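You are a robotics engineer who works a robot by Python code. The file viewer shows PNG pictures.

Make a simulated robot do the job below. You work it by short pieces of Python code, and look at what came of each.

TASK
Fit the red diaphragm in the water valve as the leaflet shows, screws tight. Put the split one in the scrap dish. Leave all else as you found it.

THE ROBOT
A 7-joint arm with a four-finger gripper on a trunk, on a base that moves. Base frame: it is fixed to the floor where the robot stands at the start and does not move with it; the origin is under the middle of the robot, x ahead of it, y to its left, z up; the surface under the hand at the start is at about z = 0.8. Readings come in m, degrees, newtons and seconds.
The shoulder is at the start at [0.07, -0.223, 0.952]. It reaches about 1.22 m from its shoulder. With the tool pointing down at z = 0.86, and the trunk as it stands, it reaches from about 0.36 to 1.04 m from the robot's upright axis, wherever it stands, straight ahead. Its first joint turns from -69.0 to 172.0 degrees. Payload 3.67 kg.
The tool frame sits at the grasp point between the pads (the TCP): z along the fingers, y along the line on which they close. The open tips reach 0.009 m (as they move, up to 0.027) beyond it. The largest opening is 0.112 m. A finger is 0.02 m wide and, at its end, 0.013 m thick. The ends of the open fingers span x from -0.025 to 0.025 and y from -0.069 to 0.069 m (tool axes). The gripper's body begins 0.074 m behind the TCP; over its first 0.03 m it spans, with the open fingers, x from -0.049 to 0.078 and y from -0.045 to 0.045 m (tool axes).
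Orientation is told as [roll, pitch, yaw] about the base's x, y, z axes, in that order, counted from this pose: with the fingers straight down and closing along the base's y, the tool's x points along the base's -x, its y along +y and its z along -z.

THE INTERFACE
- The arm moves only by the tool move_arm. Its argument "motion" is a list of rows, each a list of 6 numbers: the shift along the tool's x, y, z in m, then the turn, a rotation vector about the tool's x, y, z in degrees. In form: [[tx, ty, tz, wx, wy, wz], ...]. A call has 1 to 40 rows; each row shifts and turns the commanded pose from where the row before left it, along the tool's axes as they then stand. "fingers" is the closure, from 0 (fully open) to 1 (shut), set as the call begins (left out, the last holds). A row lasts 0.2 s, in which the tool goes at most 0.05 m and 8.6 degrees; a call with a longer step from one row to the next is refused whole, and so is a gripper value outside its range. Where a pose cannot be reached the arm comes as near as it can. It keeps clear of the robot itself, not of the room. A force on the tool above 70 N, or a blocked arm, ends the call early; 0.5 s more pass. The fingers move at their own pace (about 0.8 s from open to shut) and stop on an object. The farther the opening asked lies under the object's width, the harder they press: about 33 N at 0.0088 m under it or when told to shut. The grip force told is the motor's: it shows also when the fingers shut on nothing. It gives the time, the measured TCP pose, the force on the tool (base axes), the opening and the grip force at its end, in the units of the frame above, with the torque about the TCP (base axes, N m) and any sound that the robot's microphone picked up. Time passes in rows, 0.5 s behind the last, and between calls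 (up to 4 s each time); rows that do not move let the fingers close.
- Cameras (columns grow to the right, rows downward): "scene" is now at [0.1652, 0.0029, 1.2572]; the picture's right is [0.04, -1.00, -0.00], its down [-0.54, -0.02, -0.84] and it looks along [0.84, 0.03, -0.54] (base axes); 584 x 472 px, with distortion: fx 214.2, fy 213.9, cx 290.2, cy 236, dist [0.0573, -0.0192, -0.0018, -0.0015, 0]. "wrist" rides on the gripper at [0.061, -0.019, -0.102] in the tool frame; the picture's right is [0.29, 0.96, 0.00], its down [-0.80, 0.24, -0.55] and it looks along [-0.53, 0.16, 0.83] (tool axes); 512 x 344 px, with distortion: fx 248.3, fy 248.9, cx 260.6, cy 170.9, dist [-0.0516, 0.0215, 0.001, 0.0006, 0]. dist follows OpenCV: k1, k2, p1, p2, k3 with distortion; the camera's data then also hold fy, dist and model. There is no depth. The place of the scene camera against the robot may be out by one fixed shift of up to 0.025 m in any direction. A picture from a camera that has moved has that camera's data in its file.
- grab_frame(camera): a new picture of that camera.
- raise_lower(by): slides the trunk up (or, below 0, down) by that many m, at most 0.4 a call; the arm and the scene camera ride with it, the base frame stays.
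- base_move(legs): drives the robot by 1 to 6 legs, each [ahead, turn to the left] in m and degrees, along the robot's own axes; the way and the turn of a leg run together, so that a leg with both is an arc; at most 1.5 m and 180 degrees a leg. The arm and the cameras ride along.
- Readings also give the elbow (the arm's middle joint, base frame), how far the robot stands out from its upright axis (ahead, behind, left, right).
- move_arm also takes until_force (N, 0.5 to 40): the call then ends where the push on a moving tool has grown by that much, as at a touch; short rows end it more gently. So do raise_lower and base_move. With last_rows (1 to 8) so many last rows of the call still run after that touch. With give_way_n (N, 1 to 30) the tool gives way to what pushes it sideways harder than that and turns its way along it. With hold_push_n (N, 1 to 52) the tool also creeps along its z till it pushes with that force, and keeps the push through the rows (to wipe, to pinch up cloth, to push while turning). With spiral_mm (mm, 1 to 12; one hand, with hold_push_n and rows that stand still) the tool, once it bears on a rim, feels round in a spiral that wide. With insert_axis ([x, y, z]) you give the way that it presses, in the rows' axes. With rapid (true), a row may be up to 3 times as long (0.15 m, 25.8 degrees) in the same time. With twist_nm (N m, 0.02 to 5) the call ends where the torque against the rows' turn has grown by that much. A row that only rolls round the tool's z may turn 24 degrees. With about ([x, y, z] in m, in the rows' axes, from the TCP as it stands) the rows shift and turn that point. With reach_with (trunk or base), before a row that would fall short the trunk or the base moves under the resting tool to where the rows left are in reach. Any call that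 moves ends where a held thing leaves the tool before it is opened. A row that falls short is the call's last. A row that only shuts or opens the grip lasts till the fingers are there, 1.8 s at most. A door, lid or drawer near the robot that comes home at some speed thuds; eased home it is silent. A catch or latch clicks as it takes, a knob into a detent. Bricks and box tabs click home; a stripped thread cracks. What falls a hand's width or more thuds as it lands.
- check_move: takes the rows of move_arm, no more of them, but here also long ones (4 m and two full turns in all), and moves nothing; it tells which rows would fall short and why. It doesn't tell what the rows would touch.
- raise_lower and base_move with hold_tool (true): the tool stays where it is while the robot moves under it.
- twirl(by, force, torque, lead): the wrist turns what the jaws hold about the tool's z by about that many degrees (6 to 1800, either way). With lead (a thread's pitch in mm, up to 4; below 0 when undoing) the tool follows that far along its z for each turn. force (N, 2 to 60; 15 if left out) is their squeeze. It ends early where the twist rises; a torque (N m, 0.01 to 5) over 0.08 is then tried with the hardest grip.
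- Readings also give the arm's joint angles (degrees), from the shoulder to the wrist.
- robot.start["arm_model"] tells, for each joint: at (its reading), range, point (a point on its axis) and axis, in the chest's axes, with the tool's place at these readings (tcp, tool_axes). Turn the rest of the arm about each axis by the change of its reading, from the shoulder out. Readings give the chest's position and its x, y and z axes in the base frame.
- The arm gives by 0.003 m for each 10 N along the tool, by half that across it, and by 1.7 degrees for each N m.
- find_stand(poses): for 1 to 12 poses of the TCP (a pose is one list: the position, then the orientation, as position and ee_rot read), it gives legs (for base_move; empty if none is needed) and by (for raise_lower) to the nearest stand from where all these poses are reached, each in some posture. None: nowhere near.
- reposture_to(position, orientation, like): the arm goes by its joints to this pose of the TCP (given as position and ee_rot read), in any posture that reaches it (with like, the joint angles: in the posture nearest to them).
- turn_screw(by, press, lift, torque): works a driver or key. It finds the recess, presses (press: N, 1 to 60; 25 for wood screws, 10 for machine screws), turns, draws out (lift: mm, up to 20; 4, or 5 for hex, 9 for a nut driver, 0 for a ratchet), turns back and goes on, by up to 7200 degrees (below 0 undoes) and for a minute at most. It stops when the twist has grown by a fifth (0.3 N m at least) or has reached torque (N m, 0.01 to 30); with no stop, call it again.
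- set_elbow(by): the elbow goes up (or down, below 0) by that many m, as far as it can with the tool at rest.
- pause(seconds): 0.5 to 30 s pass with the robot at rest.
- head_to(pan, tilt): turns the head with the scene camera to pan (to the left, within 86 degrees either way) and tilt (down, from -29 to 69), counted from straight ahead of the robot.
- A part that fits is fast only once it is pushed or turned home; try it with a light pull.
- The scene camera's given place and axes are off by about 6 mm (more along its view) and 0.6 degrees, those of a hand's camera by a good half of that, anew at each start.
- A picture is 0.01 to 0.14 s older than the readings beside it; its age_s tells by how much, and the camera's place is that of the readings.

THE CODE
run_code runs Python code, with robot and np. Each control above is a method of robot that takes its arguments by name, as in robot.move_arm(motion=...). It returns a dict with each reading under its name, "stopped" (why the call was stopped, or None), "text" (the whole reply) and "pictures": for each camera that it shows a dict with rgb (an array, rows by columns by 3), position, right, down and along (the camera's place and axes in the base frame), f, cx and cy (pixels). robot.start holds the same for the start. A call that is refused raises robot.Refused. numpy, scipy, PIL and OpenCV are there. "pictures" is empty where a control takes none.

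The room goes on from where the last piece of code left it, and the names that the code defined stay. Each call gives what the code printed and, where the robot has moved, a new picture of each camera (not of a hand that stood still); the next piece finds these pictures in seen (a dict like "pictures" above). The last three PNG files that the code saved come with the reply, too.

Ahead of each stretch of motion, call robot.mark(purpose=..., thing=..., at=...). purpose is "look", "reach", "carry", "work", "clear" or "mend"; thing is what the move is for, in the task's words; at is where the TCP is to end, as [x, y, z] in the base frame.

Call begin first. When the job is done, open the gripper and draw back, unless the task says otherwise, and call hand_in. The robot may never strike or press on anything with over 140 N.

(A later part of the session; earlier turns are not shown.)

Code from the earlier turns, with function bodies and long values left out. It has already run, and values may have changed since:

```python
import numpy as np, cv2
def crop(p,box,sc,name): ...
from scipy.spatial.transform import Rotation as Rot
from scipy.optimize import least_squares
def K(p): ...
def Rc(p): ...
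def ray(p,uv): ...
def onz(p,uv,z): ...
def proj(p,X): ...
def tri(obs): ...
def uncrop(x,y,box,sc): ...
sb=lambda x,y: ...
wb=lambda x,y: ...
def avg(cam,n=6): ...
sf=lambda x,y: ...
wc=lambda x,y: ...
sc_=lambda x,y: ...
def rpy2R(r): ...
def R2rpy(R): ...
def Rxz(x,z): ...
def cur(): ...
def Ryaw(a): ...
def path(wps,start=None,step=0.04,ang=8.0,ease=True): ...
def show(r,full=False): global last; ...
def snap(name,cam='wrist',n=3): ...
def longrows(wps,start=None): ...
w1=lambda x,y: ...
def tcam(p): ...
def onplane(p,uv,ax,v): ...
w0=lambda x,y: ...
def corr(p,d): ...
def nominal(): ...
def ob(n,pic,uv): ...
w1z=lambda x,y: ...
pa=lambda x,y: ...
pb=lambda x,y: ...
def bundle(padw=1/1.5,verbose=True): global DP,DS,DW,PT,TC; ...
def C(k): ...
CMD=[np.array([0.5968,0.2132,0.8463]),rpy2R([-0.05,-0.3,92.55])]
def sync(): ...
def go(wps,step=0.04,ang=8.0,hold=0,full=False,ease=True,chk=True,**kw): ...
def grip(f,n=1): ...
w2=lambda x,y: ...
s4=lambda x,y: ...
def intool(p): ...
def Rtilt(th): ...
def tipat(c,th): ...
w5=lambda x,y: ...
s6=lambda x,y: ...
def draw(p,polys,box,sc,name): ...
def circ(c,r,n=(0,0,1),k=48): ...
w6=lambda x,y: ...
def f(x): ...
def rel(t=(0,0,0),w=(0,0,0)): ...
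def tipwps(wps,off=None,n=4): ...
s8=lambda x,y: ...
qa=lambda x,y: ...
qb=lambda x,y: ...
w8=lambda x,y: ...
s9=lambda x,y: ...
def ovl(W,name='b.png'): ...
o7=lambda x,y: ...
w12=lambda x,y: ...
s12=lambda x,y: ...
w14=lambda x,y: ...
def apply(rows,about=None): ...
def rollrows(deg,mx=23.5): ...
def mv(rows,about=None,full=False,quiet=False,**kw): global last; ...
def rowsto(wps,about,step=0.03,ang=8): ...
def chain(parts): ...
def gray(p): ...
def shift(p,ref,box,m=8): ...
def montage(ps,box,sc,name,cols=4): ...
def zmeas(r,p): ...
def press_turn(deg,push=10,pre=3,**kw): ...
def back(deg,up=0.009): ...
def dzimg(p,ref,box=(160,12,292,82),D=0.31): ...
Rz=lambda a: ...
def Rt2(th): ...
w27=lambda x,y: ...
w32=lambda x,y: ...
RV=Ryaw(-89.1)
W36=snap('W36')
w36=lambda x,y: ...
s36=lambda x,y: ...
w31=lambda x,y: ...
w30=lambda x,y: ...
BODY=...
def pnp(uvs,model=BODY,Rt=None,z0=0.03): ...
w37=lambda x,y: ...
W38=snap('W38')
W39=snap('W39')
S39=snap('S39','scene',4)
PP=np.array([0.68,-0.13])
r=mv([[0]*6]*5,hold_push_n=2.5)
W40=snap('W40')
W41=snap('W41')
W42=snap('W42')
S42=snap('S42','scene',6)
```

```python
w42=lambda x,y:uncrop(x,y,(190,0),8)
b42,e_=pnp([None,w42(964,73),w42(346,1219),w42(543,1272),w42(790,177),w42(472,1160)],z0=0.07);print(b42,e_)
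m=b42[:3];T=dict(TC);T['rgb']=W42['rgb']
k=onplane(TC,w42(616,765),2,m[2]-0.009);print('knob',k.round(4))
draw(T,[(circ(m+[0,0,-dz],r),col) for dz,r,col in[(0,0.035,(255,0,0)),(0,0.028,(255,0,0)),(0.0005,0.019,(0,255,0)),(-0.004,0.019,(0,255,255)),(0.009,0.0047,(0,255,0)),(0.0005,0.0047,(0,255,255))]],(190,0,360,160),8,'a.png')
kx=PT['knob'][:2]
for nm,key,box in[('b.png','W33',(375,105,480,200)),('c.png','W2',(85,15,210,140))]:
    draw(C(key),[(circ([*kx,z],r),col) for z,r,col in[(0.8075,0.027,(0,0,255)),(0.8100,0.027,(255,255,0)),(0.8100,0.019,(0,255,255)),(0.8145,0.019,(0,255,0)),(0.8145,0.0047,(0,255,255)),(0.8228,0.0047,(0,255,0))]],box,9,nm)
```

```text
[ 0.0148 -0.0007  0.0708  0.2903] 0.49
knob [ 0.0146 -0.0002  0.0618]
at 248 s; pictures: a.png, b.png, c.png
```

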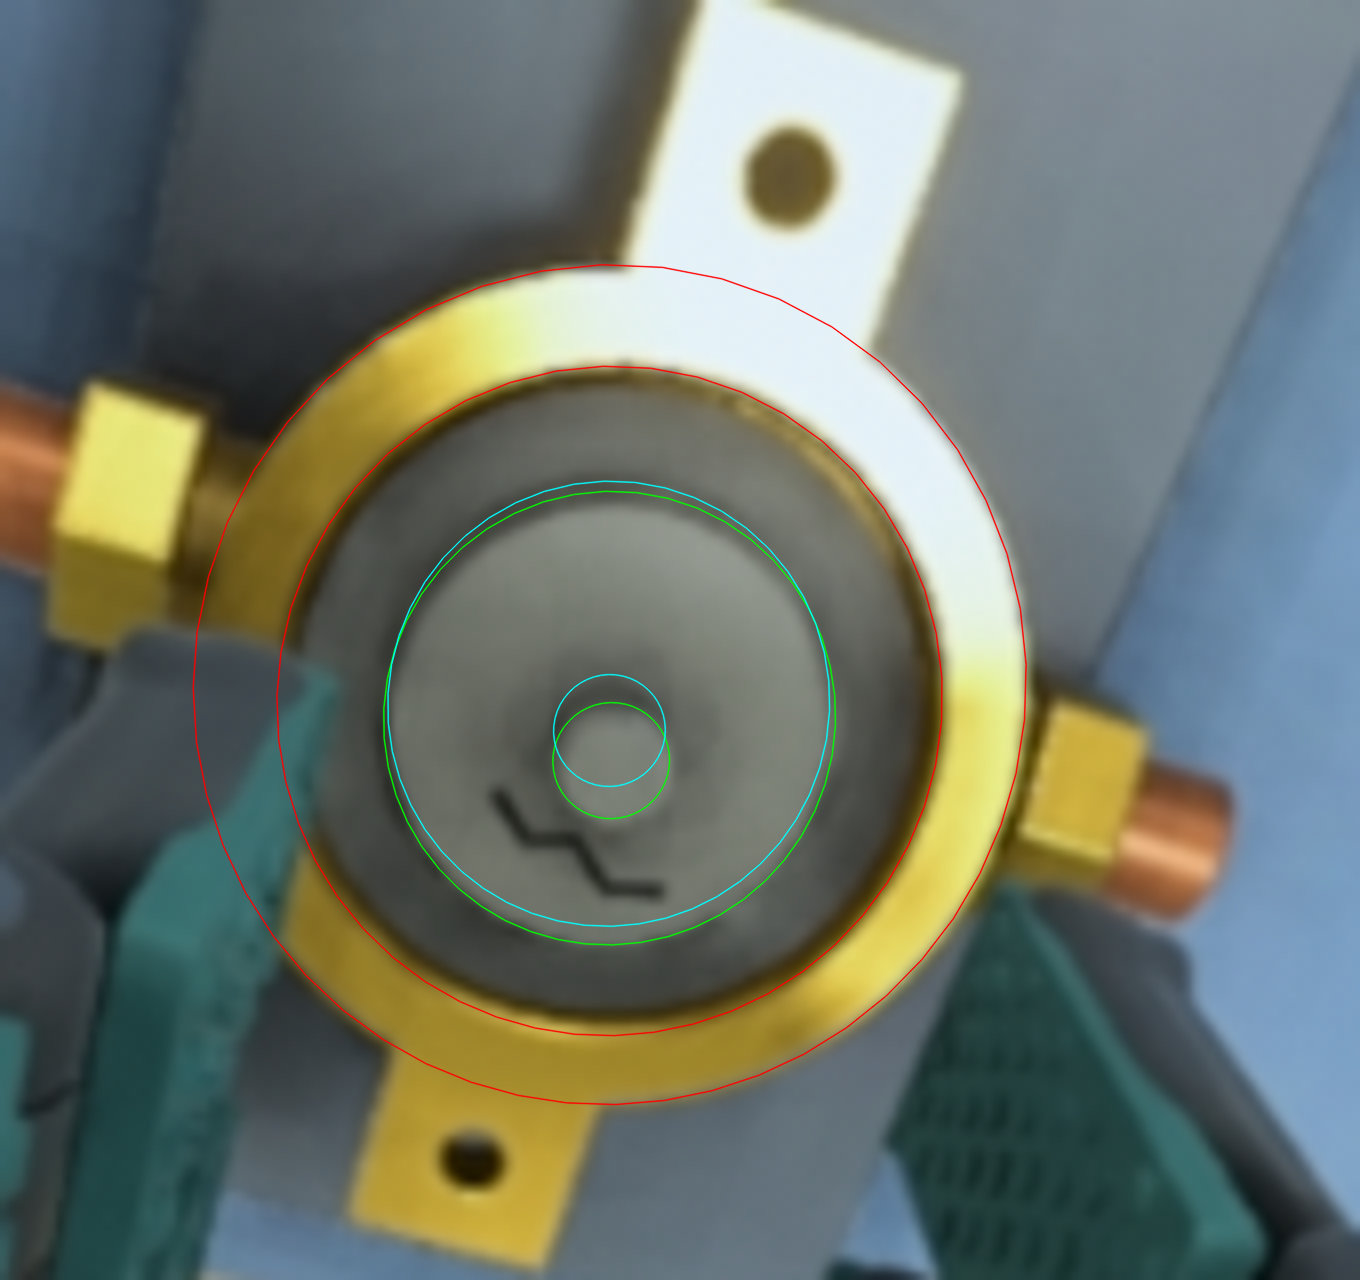

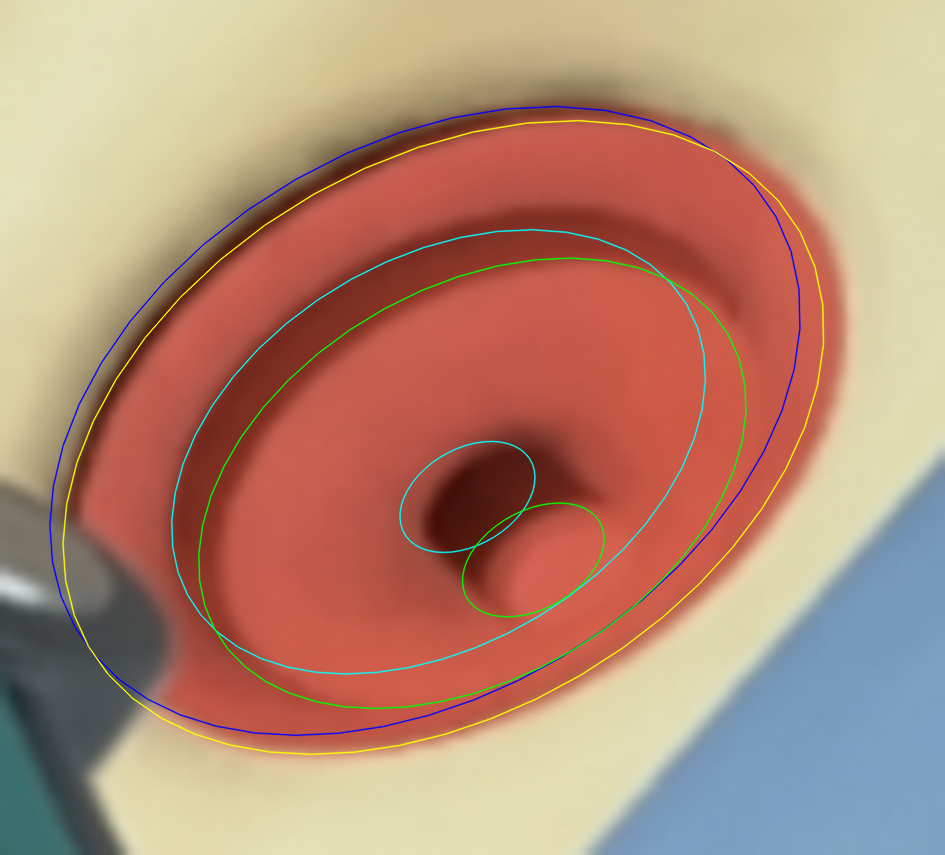

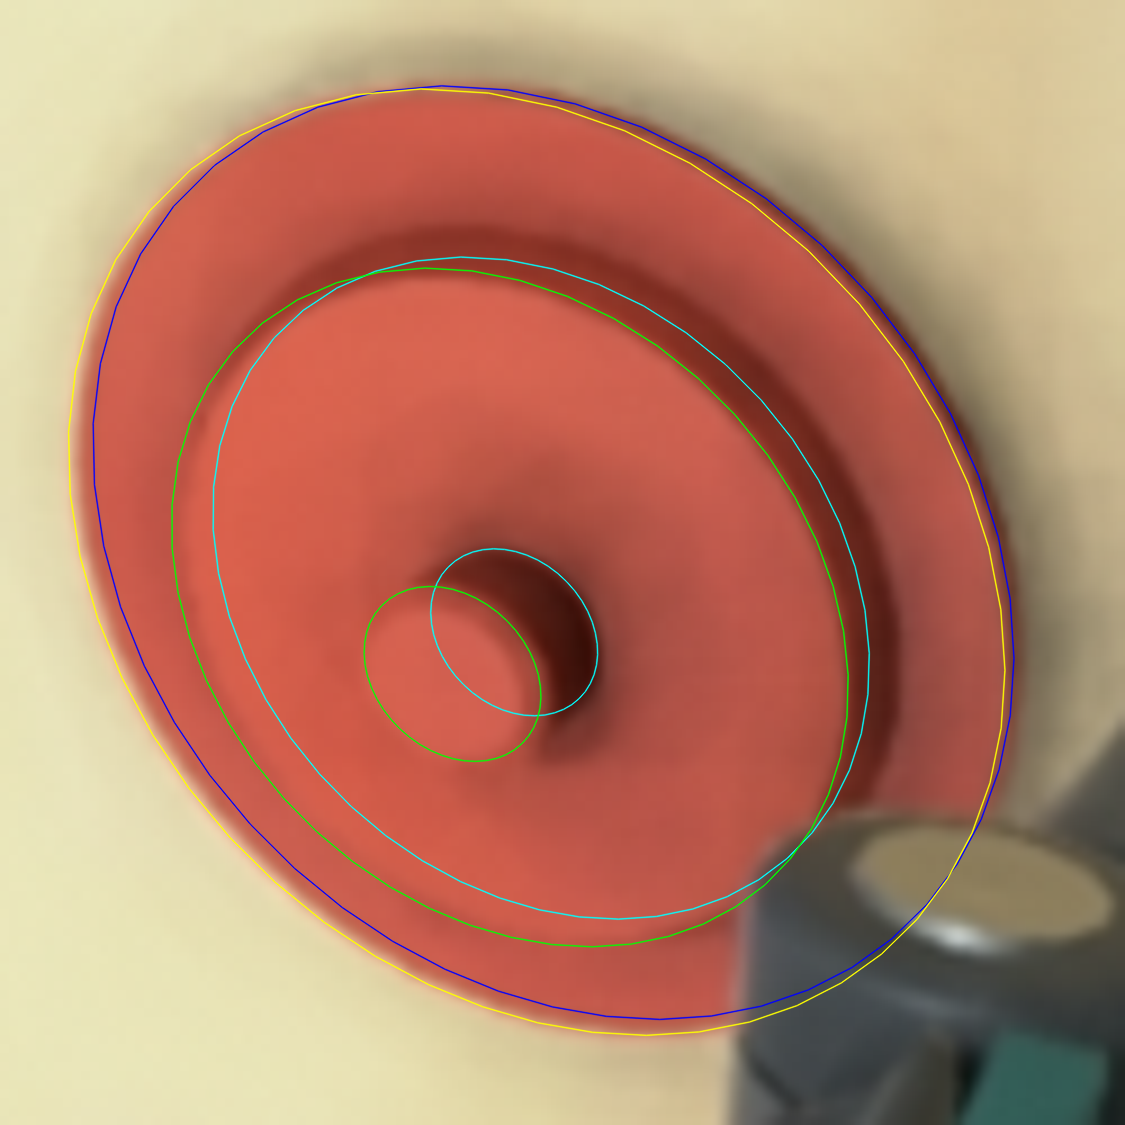

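```python
go([rel((-0.0003,-0.0003,0.02)),rel((-0.0003,-0.0003,0.0422))],step=0.015,hold=1,fingers=0.78)
W43=snap('W43')
grip(0.955,2);DIA=(CMD[0].copy(),CMD[1].copy());W44=snap('W44')
montage([W43,W44],(190,10,360,210),4,'a.png',2)
```

```text
{'t': 248.7, 'position': [0.6411, -0.2791, 0.8826], 'ee_rot': [-0.1, 0.0, -89.0], 'ft_force': [-1.3, 1.1, 2.9], 'torque': [0.07, 0.04, 0.01], 'opening': 0.0255, 'gripper_force': 0.8, 'joint angles': [152.9, 39.1, 25.5, 115.7, -52.0, -63.0, 128.9], 'elbow': [0.2877, -0.5396, 1.2994]} {'stopped': None, "joints allow a turn about the tool's z of": [110.0, -310.0]}
  err mm [-1.4 -3.3 -0.2] deg [-0.   0.1  0.1]
{'t': 249.6, 'position': [0.6414, -0.2789, 0.8825], 'ee_rot': [0.1, 0.0, -88.8], 'ft_force': [-0.6, -1.7, 0.5], 'torque': [0.02, -0.03, 0.0], 'opening': 0.0099, 'gripper_force': 21.9, 'joint angles': [152.9, 38.9, 25.4, 115.7, -52.0, -63.0, 129.0], 'elbow': [0.291, -0.5374, 1.3036]} {'stopped': None, 'mean force': [-0.69, -0.11, 1.19], "joints allow a turn about the tool's z of": [110.0, -310.0]}
at 250 s; pictures: scene, wrist, a.png
```

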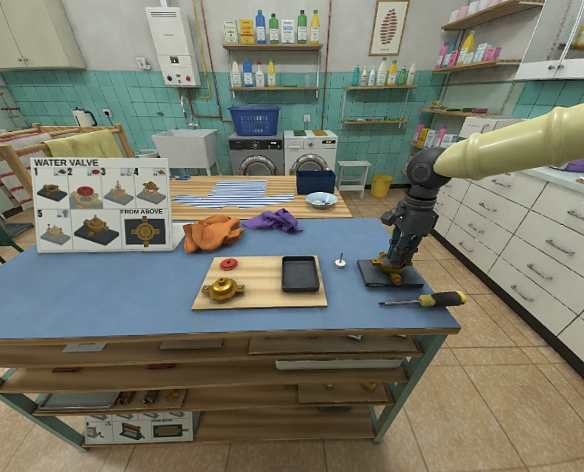

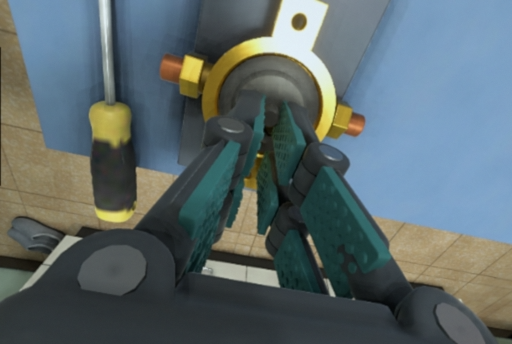

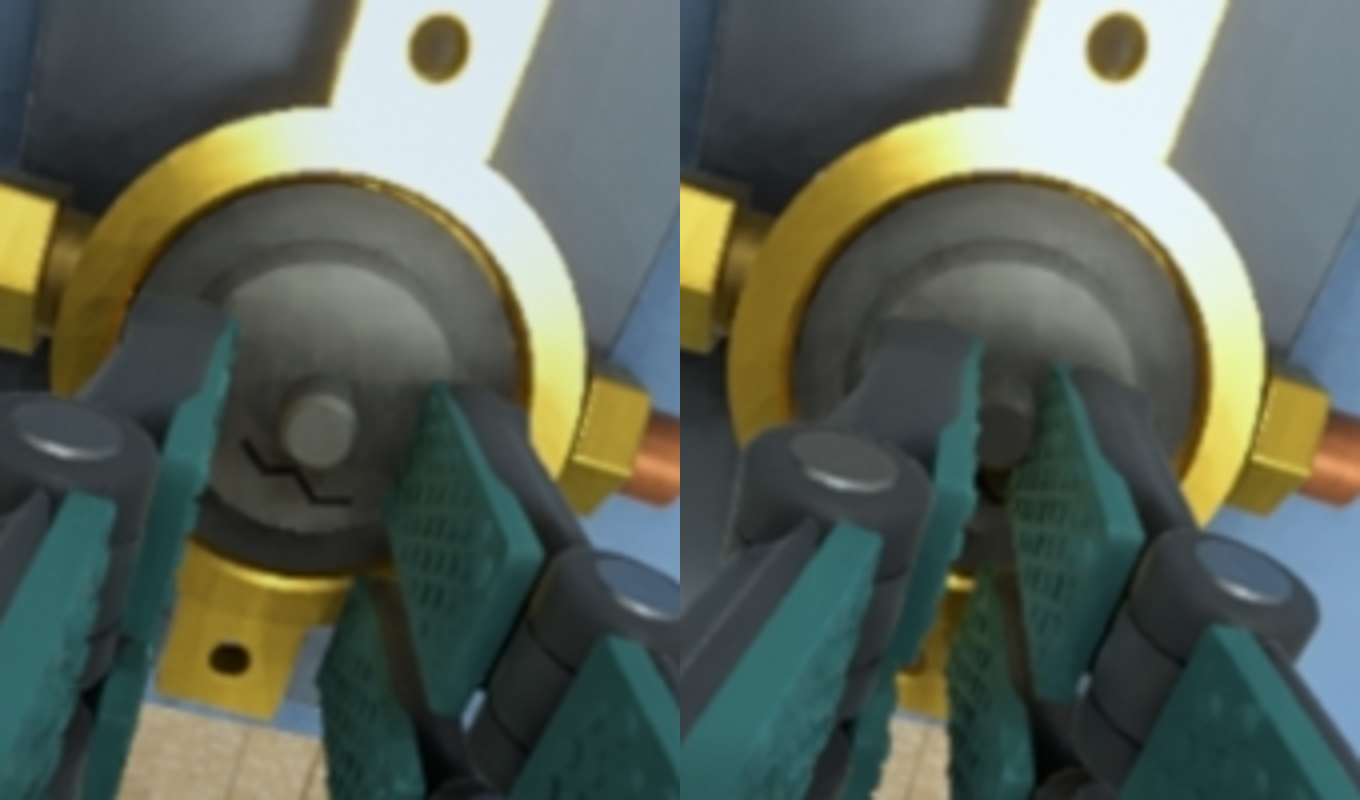

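```python
for z in (0.822,0.828): print([onz(C('W3'),w1(*a),z)[:2].round(3) for a in [(1160,215),(1130,495),(1340,465),(1425,170)]])
robot.mark(purpose='carry',thing='split diaphragm to the scrap dish',at=[0.622,-0.016,0.846])
go([(CMD[0]+[0,0,0.004],None),(CMD[0]+[0,0,0.025],None)],step=0.008,until_force=8)
W45=snap('W45')
go([([0.635,-0.20,0.925],None),([0.624,-0.05,0.915],None),([0.623,-0.015,0.875],Ryaw(-87))],hold=1)
W46=snap('W46');S46=snap('S46','scene',4);crop(W45,(170,0,380,200),4,'c.png');crop(W46,(60,0,460,240),3.3,'a.png');crop(S46,(265,225,435,305),7,'b.png')
```

```text
[array([ 0.562, -0.056]), array([ 0.688, -0.045]), array([0.685, 0.047]), array([0.559, 0.034])]
[array([ 0.56 , -0.059]), array([ 0.684, -0.049]), array([0.68 , 0.042]), array([0.557, 0.029])]
{'t': 251.1, 'position': [0.6415, -0.2773, 0.9066], 'ee_rot': [0.1, -0.3, -88.9], 'ft_force': [-0.6, -0.1, 0.3], 'torque': [-0.01, -0.02, -0.04], 'opening': 0.0099, 'gripper_force': 21.6, 'joint angles': [154.3, 39.0, 26.4, 114.7, -50.7, -65.5, 128.4], 'elbow': [0.2822, -0.5393, 1.3069]} {'stopped': None, "joints allow a turn about the tool's z of": [110.0, -310.0]}
  err mm [-1.  -1.5 -1.2] deg [-0.3 -0.1  0.2]
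{'t': 253.6, 'position': [0.6218, -0.0183, 0.8738], 'ee_rot': [-0.1, -0.3, -87.2], 'ft_force': [-0.3, 0.0, -1.3], 'torque': [0.05, 0.01, -0.01], 'opening': 0.0099, 'gripper_force': 21.0, 'joint angles': [145.6, 16.4, 40.7, 113.9, -41.9, -55.2, 144.2], 'elbow': [0.3772, -0.3436, 1.3483]} {'stopped': None, "joints allow a turn about the tool's z of": [70.0, -340.0]}
  err mm [-1.2 -3.3 -1.2] deg [-0.3  0.1 -0.2]
at 254 s; pictures: scene, wrist, c.png, a.png, b.png
```

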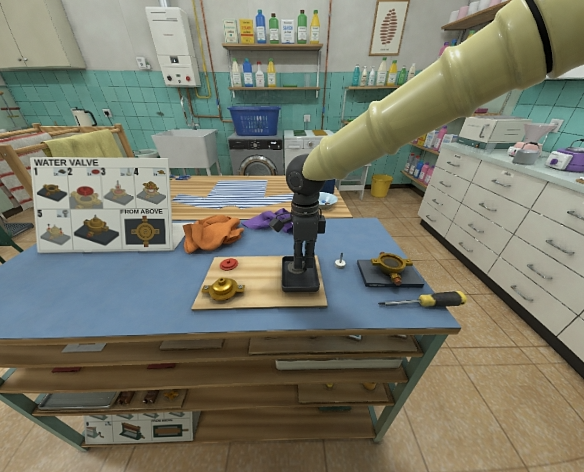

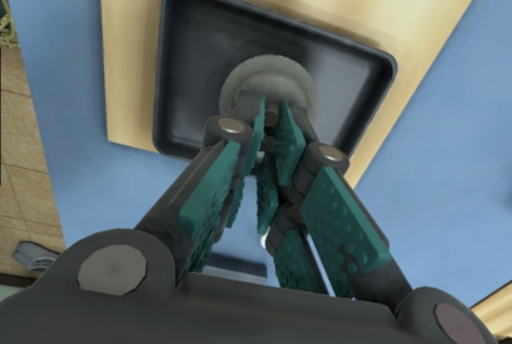

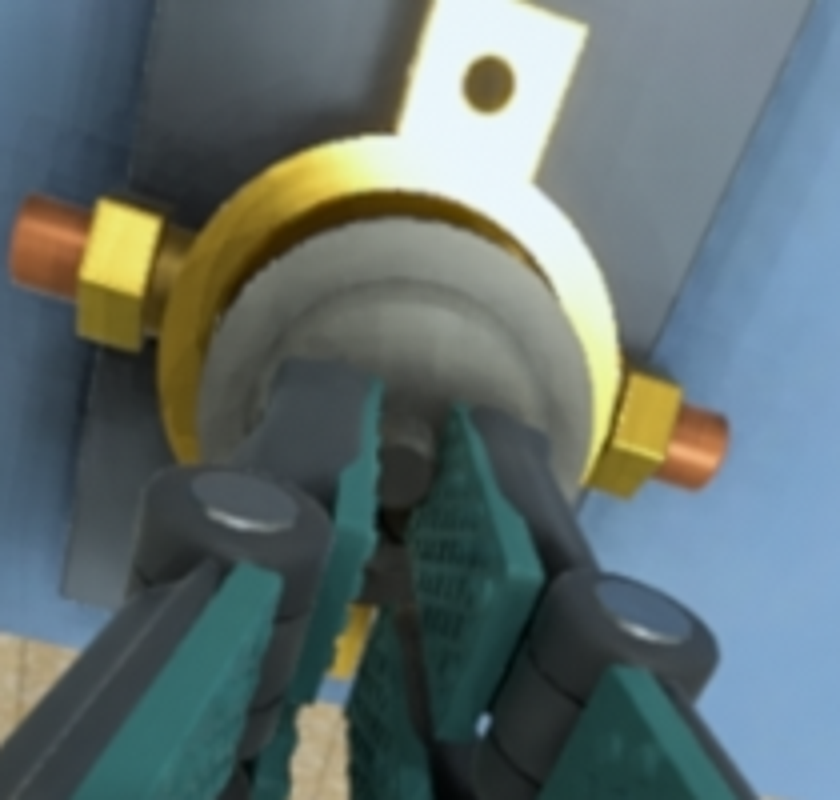

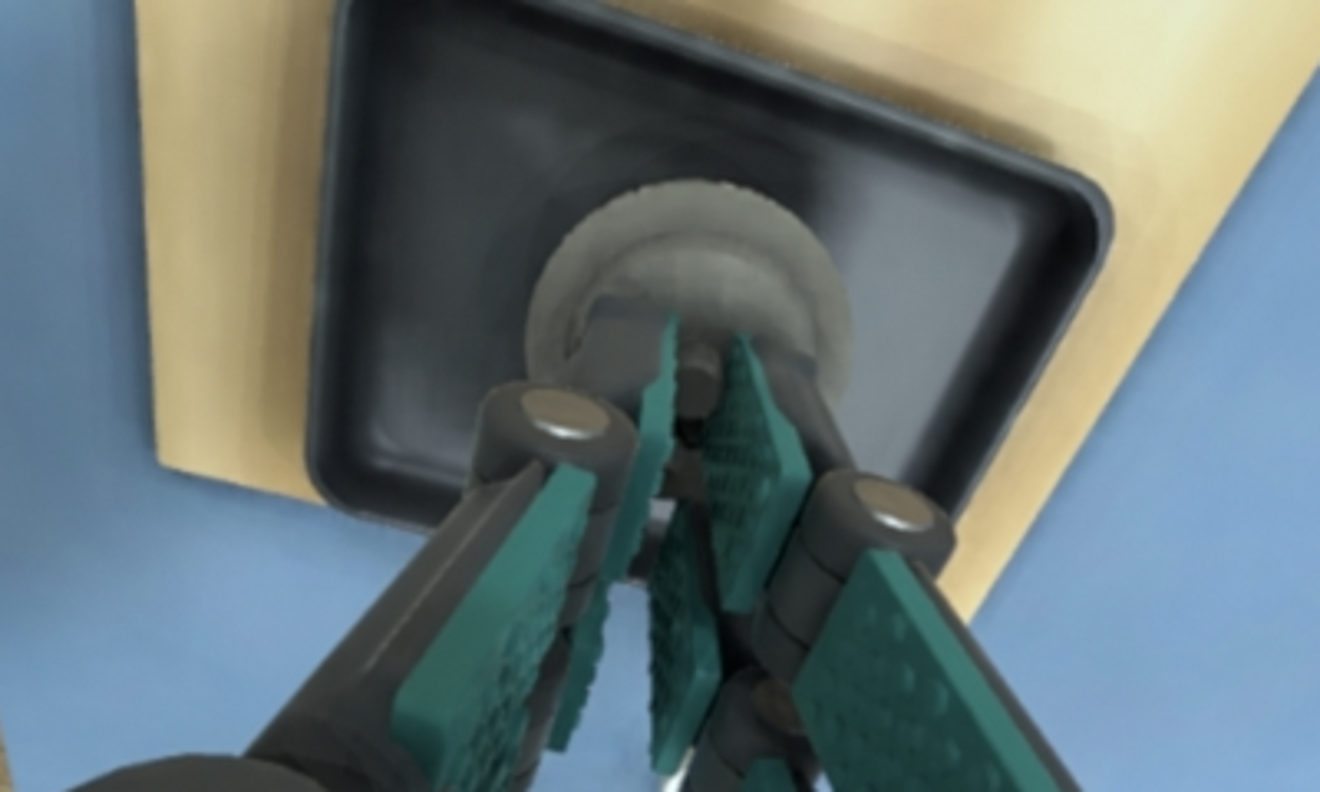

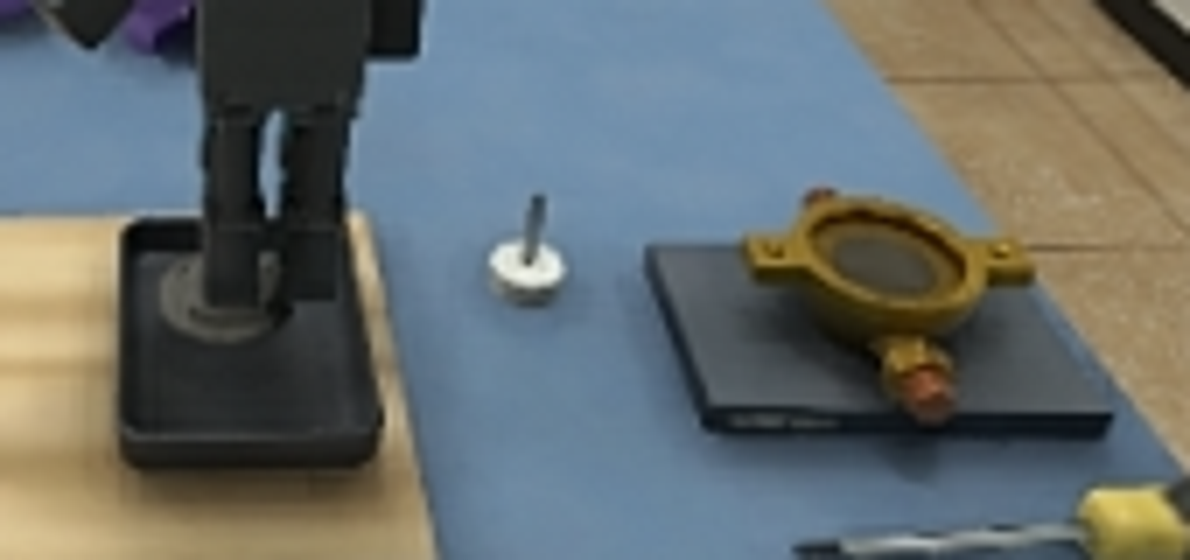

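```python
go([([0.623,-0.0135,0.851],None)],step=0.012)
r=mv([[0]*6]*5,hold_push_n=2);CMD[0][2]=r['position'][2]
if r['ft_force'][2]>0.8 or r['position'][2]<0.848:
    robot.mark(purpose='clear',thing='split diaphragm',at=[0.623,-0.014,0.88])
    grip(0.78,1)
    robot.mark(purpose='reach',thing='red diaphragm',at=[0.664,0.191,0.843])
    go([(CMD[0]+[0,0,0.035],None),([0.655,0.10,0.895],None),([0.6655,0.193,0.878],RV)],hold=2)
W47=snap('W47');S47=snap('S47','scene',4);crop(W47,(190,0,360,160),8,'a.png');crop(S47,(185,225,345,315),7,'b.png')
```

```text
{'t': 254.9, 'position': [0.6225, -0.0157, 0.85], 'ee_rot': [-0.1, -0.4, -87.2], 'ft_force': [-0.3, 0.1, 0.3], 'torque': [0.01, -0.03, 0.0], 'opening': 0.0099, 'gripper_force': 21.0, 'joint angles': [143.9, 15.5, 40.0, 114.7, -43.5, -52.8, 145.4], 'elbow': [0.3957, -0.3373, 1.3427]} {'stopped': None, "joints allow a turn about the tool's z of": [70.0, -340.0]}
  err mm [-0.5 -2.2 -1. ] deg [-0.4  0.1 -0.2]
{'t': 256.0, 'position': [0.6218, -0.016, 0.8482], 'ee_rot': [0.0, -0.3, -87.2], 'ft_force': [0.2, 0.3, 2.2], 'torque': [0.08, -0.08, 0.02], 'opening': 0.0099, 'gripper_force': 21.4, 'joint angles': [143.9, 15.5, 39.9, 114.7, -43.6, -52.5, 145.4], 'elbow': [0.3923, -0.3396, 1.3462]} {'stopped': None, 'mean force': [-0.05, 0.05, 0.82], "joints allow a turn about the tool's z of": [70.0, -340.0]}
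  err mm [-1.2 -2.5 -2.8] deg [-0.3 -0.  -0.2]
{'t': 256.6, 'position': [0.6221, -0.0162, 0.8484], 'ee_rot': [0.0, 0.0, -87.2], 'ft_force': [0.9, -0.8, 4.4], 'torque': [0.04, 0.06, 0.03], 'opening': 0.0246, 'gripper_force': 0.1, 'joint angles': [143.9, 15.6, 39.9, 114.7, -43.5, -52.5, 145.4], 'elbow': [0.3925, -0.3381, 1.3402]} {'stopped': None, 'mean force': [0.33, 0.26, 2.89], "joints allow a turn about the tool's z of": [70.0, -340.0]}
{'t': 258.8, 'position': [0.6653, 0.1908, 0.8757], 'ee_rot': [0.0, -0.2, -89.0], 'ft_force': [-0.2, -0.3, 0.2], 'torque': [-0.01, 0.0, 0.0], 'opening': 0.0246, 'gripper_force': 0.1, 'joint angles': [137.5, -2.5, 49.1, 93.1, -34.7, -59.8, 149.8], 'elbow': [0.438, -0.1732, 1.313]} {'stopped': None, 'mean force': [-0.02, 0.27, 0.09], "joints allow a turn about the tool's z of": [40.0, -340.0]}
  err mm [-0.2 -2.2 -2.3] deg [-0.2 -0.   0.1]
at 259 s; pictures: scene, wrist, a.png, b.png
```

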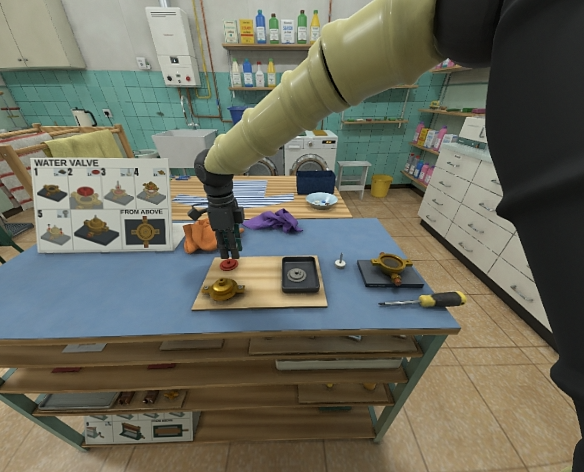

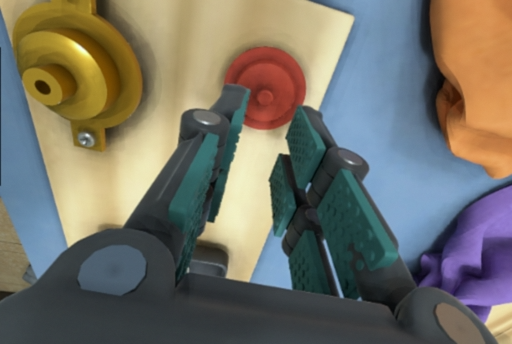

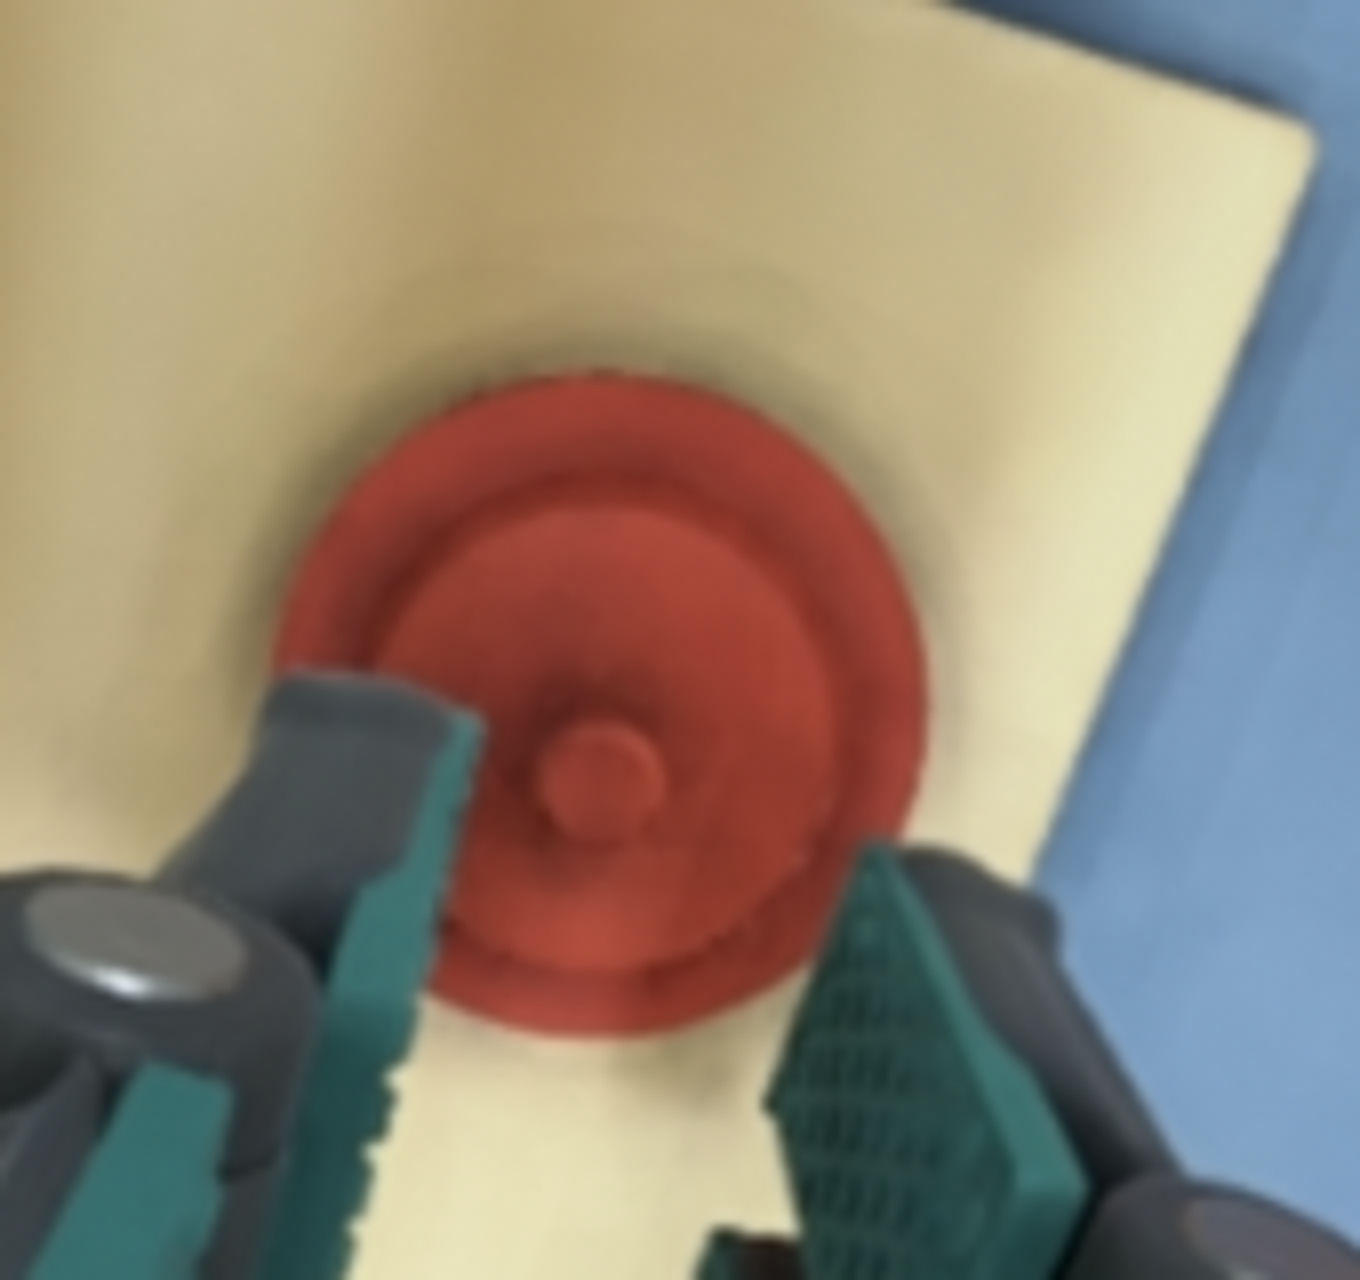

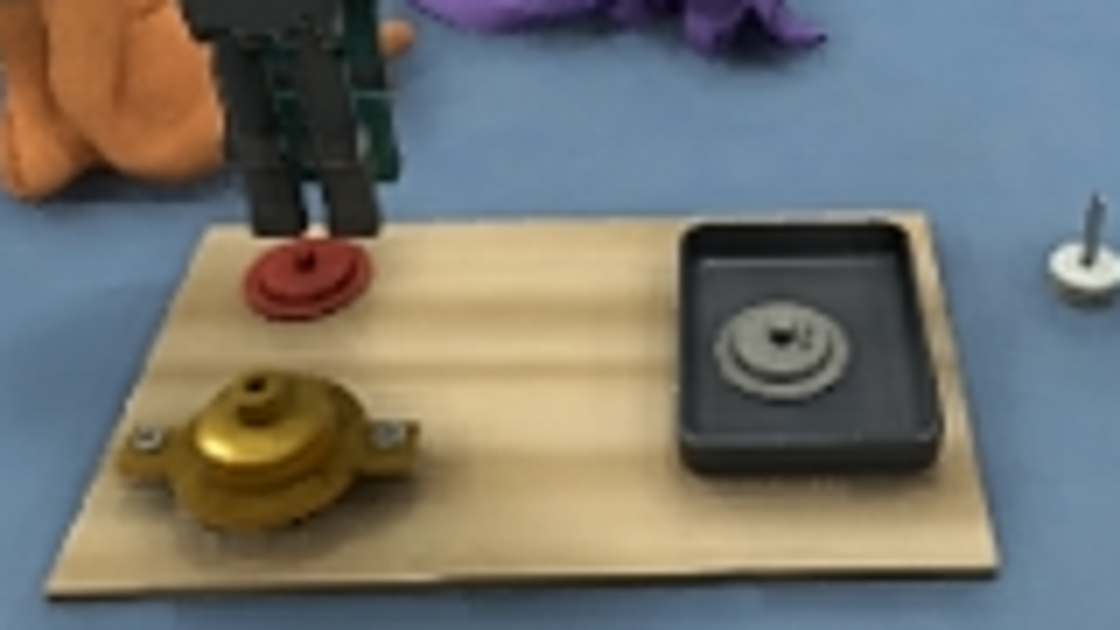

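```python
def fitcirc(uvs,r,z0,Rt=None):
    Rt=cur()[1] if Rt is None else Rt;n=Rt.T@np.array([0,0,-1.]);D=[ray(TC,u) for u in uvs];o=TC['position']
    def f(x): return [np.linalg.norm(o+d*((x-o)@n)/(d@n)-x)-r for d in D]
    so=least_squares(f,[0.015,0,z0],x_scale=0.001);return so.x.round(4),(np.abs(so.fun).max()*1e3).round(2)
def redmask(p):
    a=cv2.resize(p['rgb'],None,fx=4,fy=4,interpolation=cv2.INTER_CUBIC).astype(float);return (a[...,0]-a[...,1])/(a[...,0]+a[...,1]+1)
print(fitcirc([w42(*a) for a in [(273,660),(340,500),(450,408),(600,371),(760,415),(880,530),(930,700),(905,820),(790,975),(600,1039),(450,1003)]],0.027,0.065))
print('knob',[onplane(TC,w42(603,780),2,z).round(4) for z in (0.051,0.053,0.055)])
print('old knob at grip',onplane(TC,uncrop(318,430,(190,10),4),2,0.0195).round(4))
print('tcp',(corr(W47,DW)['position']-W47['Rt']@TC['position']).round(4))
```

```text
(array([ 0.0156, -0.002 ,  0.0655]), np.float64(0.23))
knob [array([ 0.0163, -0.002 ,  0.051 ]), array([ 0.0157, -0.0018,  0.053 ]), array([ 0.0151, -0.0016,  0.055 ])]
old knob at grip [ 0.0165 -0.0003  0.0195]
tcp [0.6657 0.1908 0.876 ]
at 259 s; pictures: none, as the robot has not moved
```

```python
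go([rel((0.0005,-0.0019,0.016)),rel((0.0005,-0.0019,0.0312))],step=0.012,hold=2)
W48=snap('W48')
grip(0.955,2);W49=snap('W49')
montage([W48,W49],(190,10,360,210),4,'a.png',2)
```

```text
{'t': 260.1, 'position': [0.6612, 0.1912, 0.8466], 'ee_rot': [0.0, -0.2, -89.0], 'ft_force': [-0.3, 0.4, -0.3], 'torque': [-0.04, 0.01, 0.04], 'opening': 0.0246, 'gripper_force': 0.1, 'joint angles': [136.3, -3.3, 48.1, 94.7, -35.7, -56.9, 150.8], 'elbow': [0.4451, -0.1655, 1.307]} {'stopped': None, 'mean force': [0.44, -0.17, 0.06], "joints allow a turn about the tool's z of": [30.0, -340.0]}
  err mm [-2.4 -2.3 -0.2] deg [-0.2 -0.   0.1]
{'t': 261.2, 'position': [0.6613, 0.1912, 0.8466], 'ee_rot': [0.0, -0.1, -88.9], 'ft_force': [-0.1, 0.2, 1.1], 'torque': [0.0, 0.01, 0.02], 'opening': 0.0098, 'gripper_force': 14.9, 'joint angles': [136.3, -3.2, 48.1, 94.7, -35.7, -56.9, 150.7], 'elbow': [0.4451, -0.1655, 1.307]} {'stopped': None, 'mean force': [-0.32, -0.09, 0.56], "joints allow a turn about the tool's z of": [30.0, -340.0]}
at 261 s; pictures: scene, wrist, a.png
```

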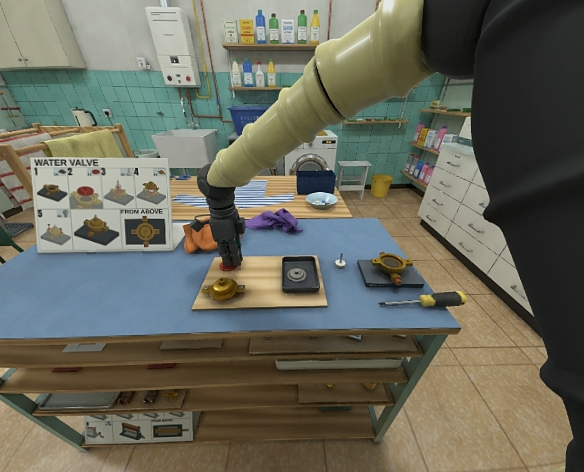

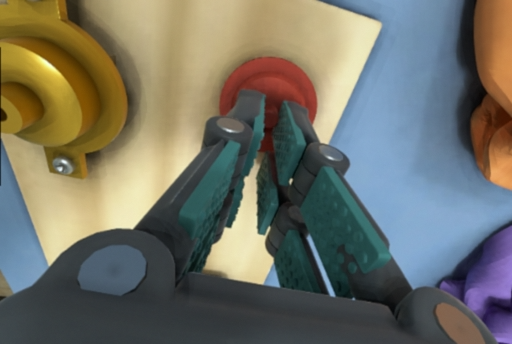

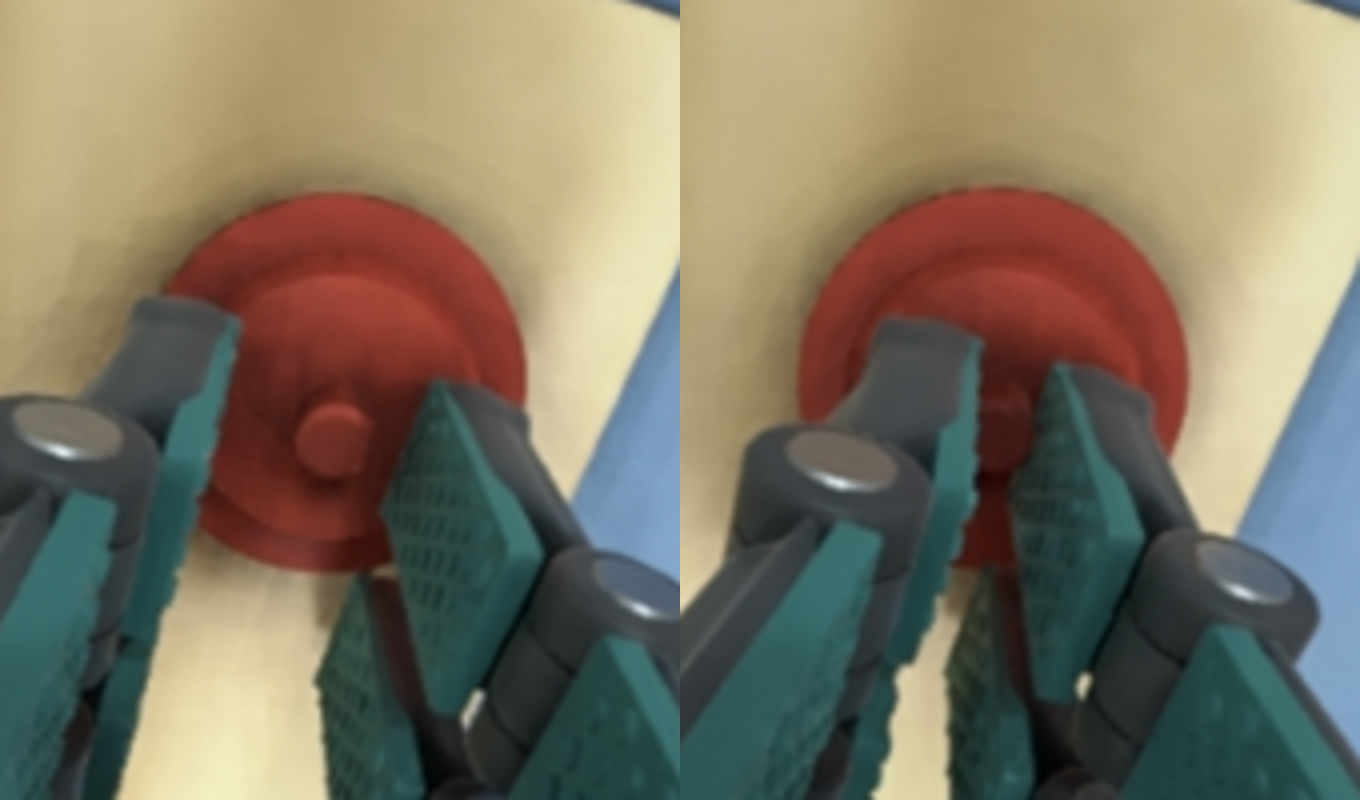

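```python
robot.mark(purpose='carry',thing='red diaphragm into the water valve',at=[0.642,-0.277,0.883])
go([(CMD[0]+[0,0,0.035],None),([0.652,0.0,0.92],None),(DIA[0]+[0,0.04,0.04],None),(DIA[0]+[0,0,0.016],DIA[1])],hold=3)
W50=snap('W50');crop(W50,(190,0,360,200),7,'a.png');crop(W44,(190,0,360,200),7,'b.png')
```

```text
{'t': 265.0, 'position': [0.6406, -0.2769, 0.897], 'ee_rot': [0.0, -0.2, -89.0], 'ft_force': [-0.4, 0.4, -0.9], 'torque': [0.0, 0.0, 0.0], 'opening': 0.0098, 'gripper_force': 15.9, 'joint angles': [153.5, 39.3, 26.6, 115.3, -51.6, -64.9, 129.2], 'elbow': [0.2814, -0.5388, 1.3026]} {'stopped': None, 'mean force': [-0.01, -0.45, -0.25], "joints allow a turn about the tool's z of": [110.0, -310.0]}
  err mm [-1.9 -1.1 -1.8] deg [-0.2 -0.   0.1]
at 265 s; pictures: scene, wrist, a.png, b.png
```

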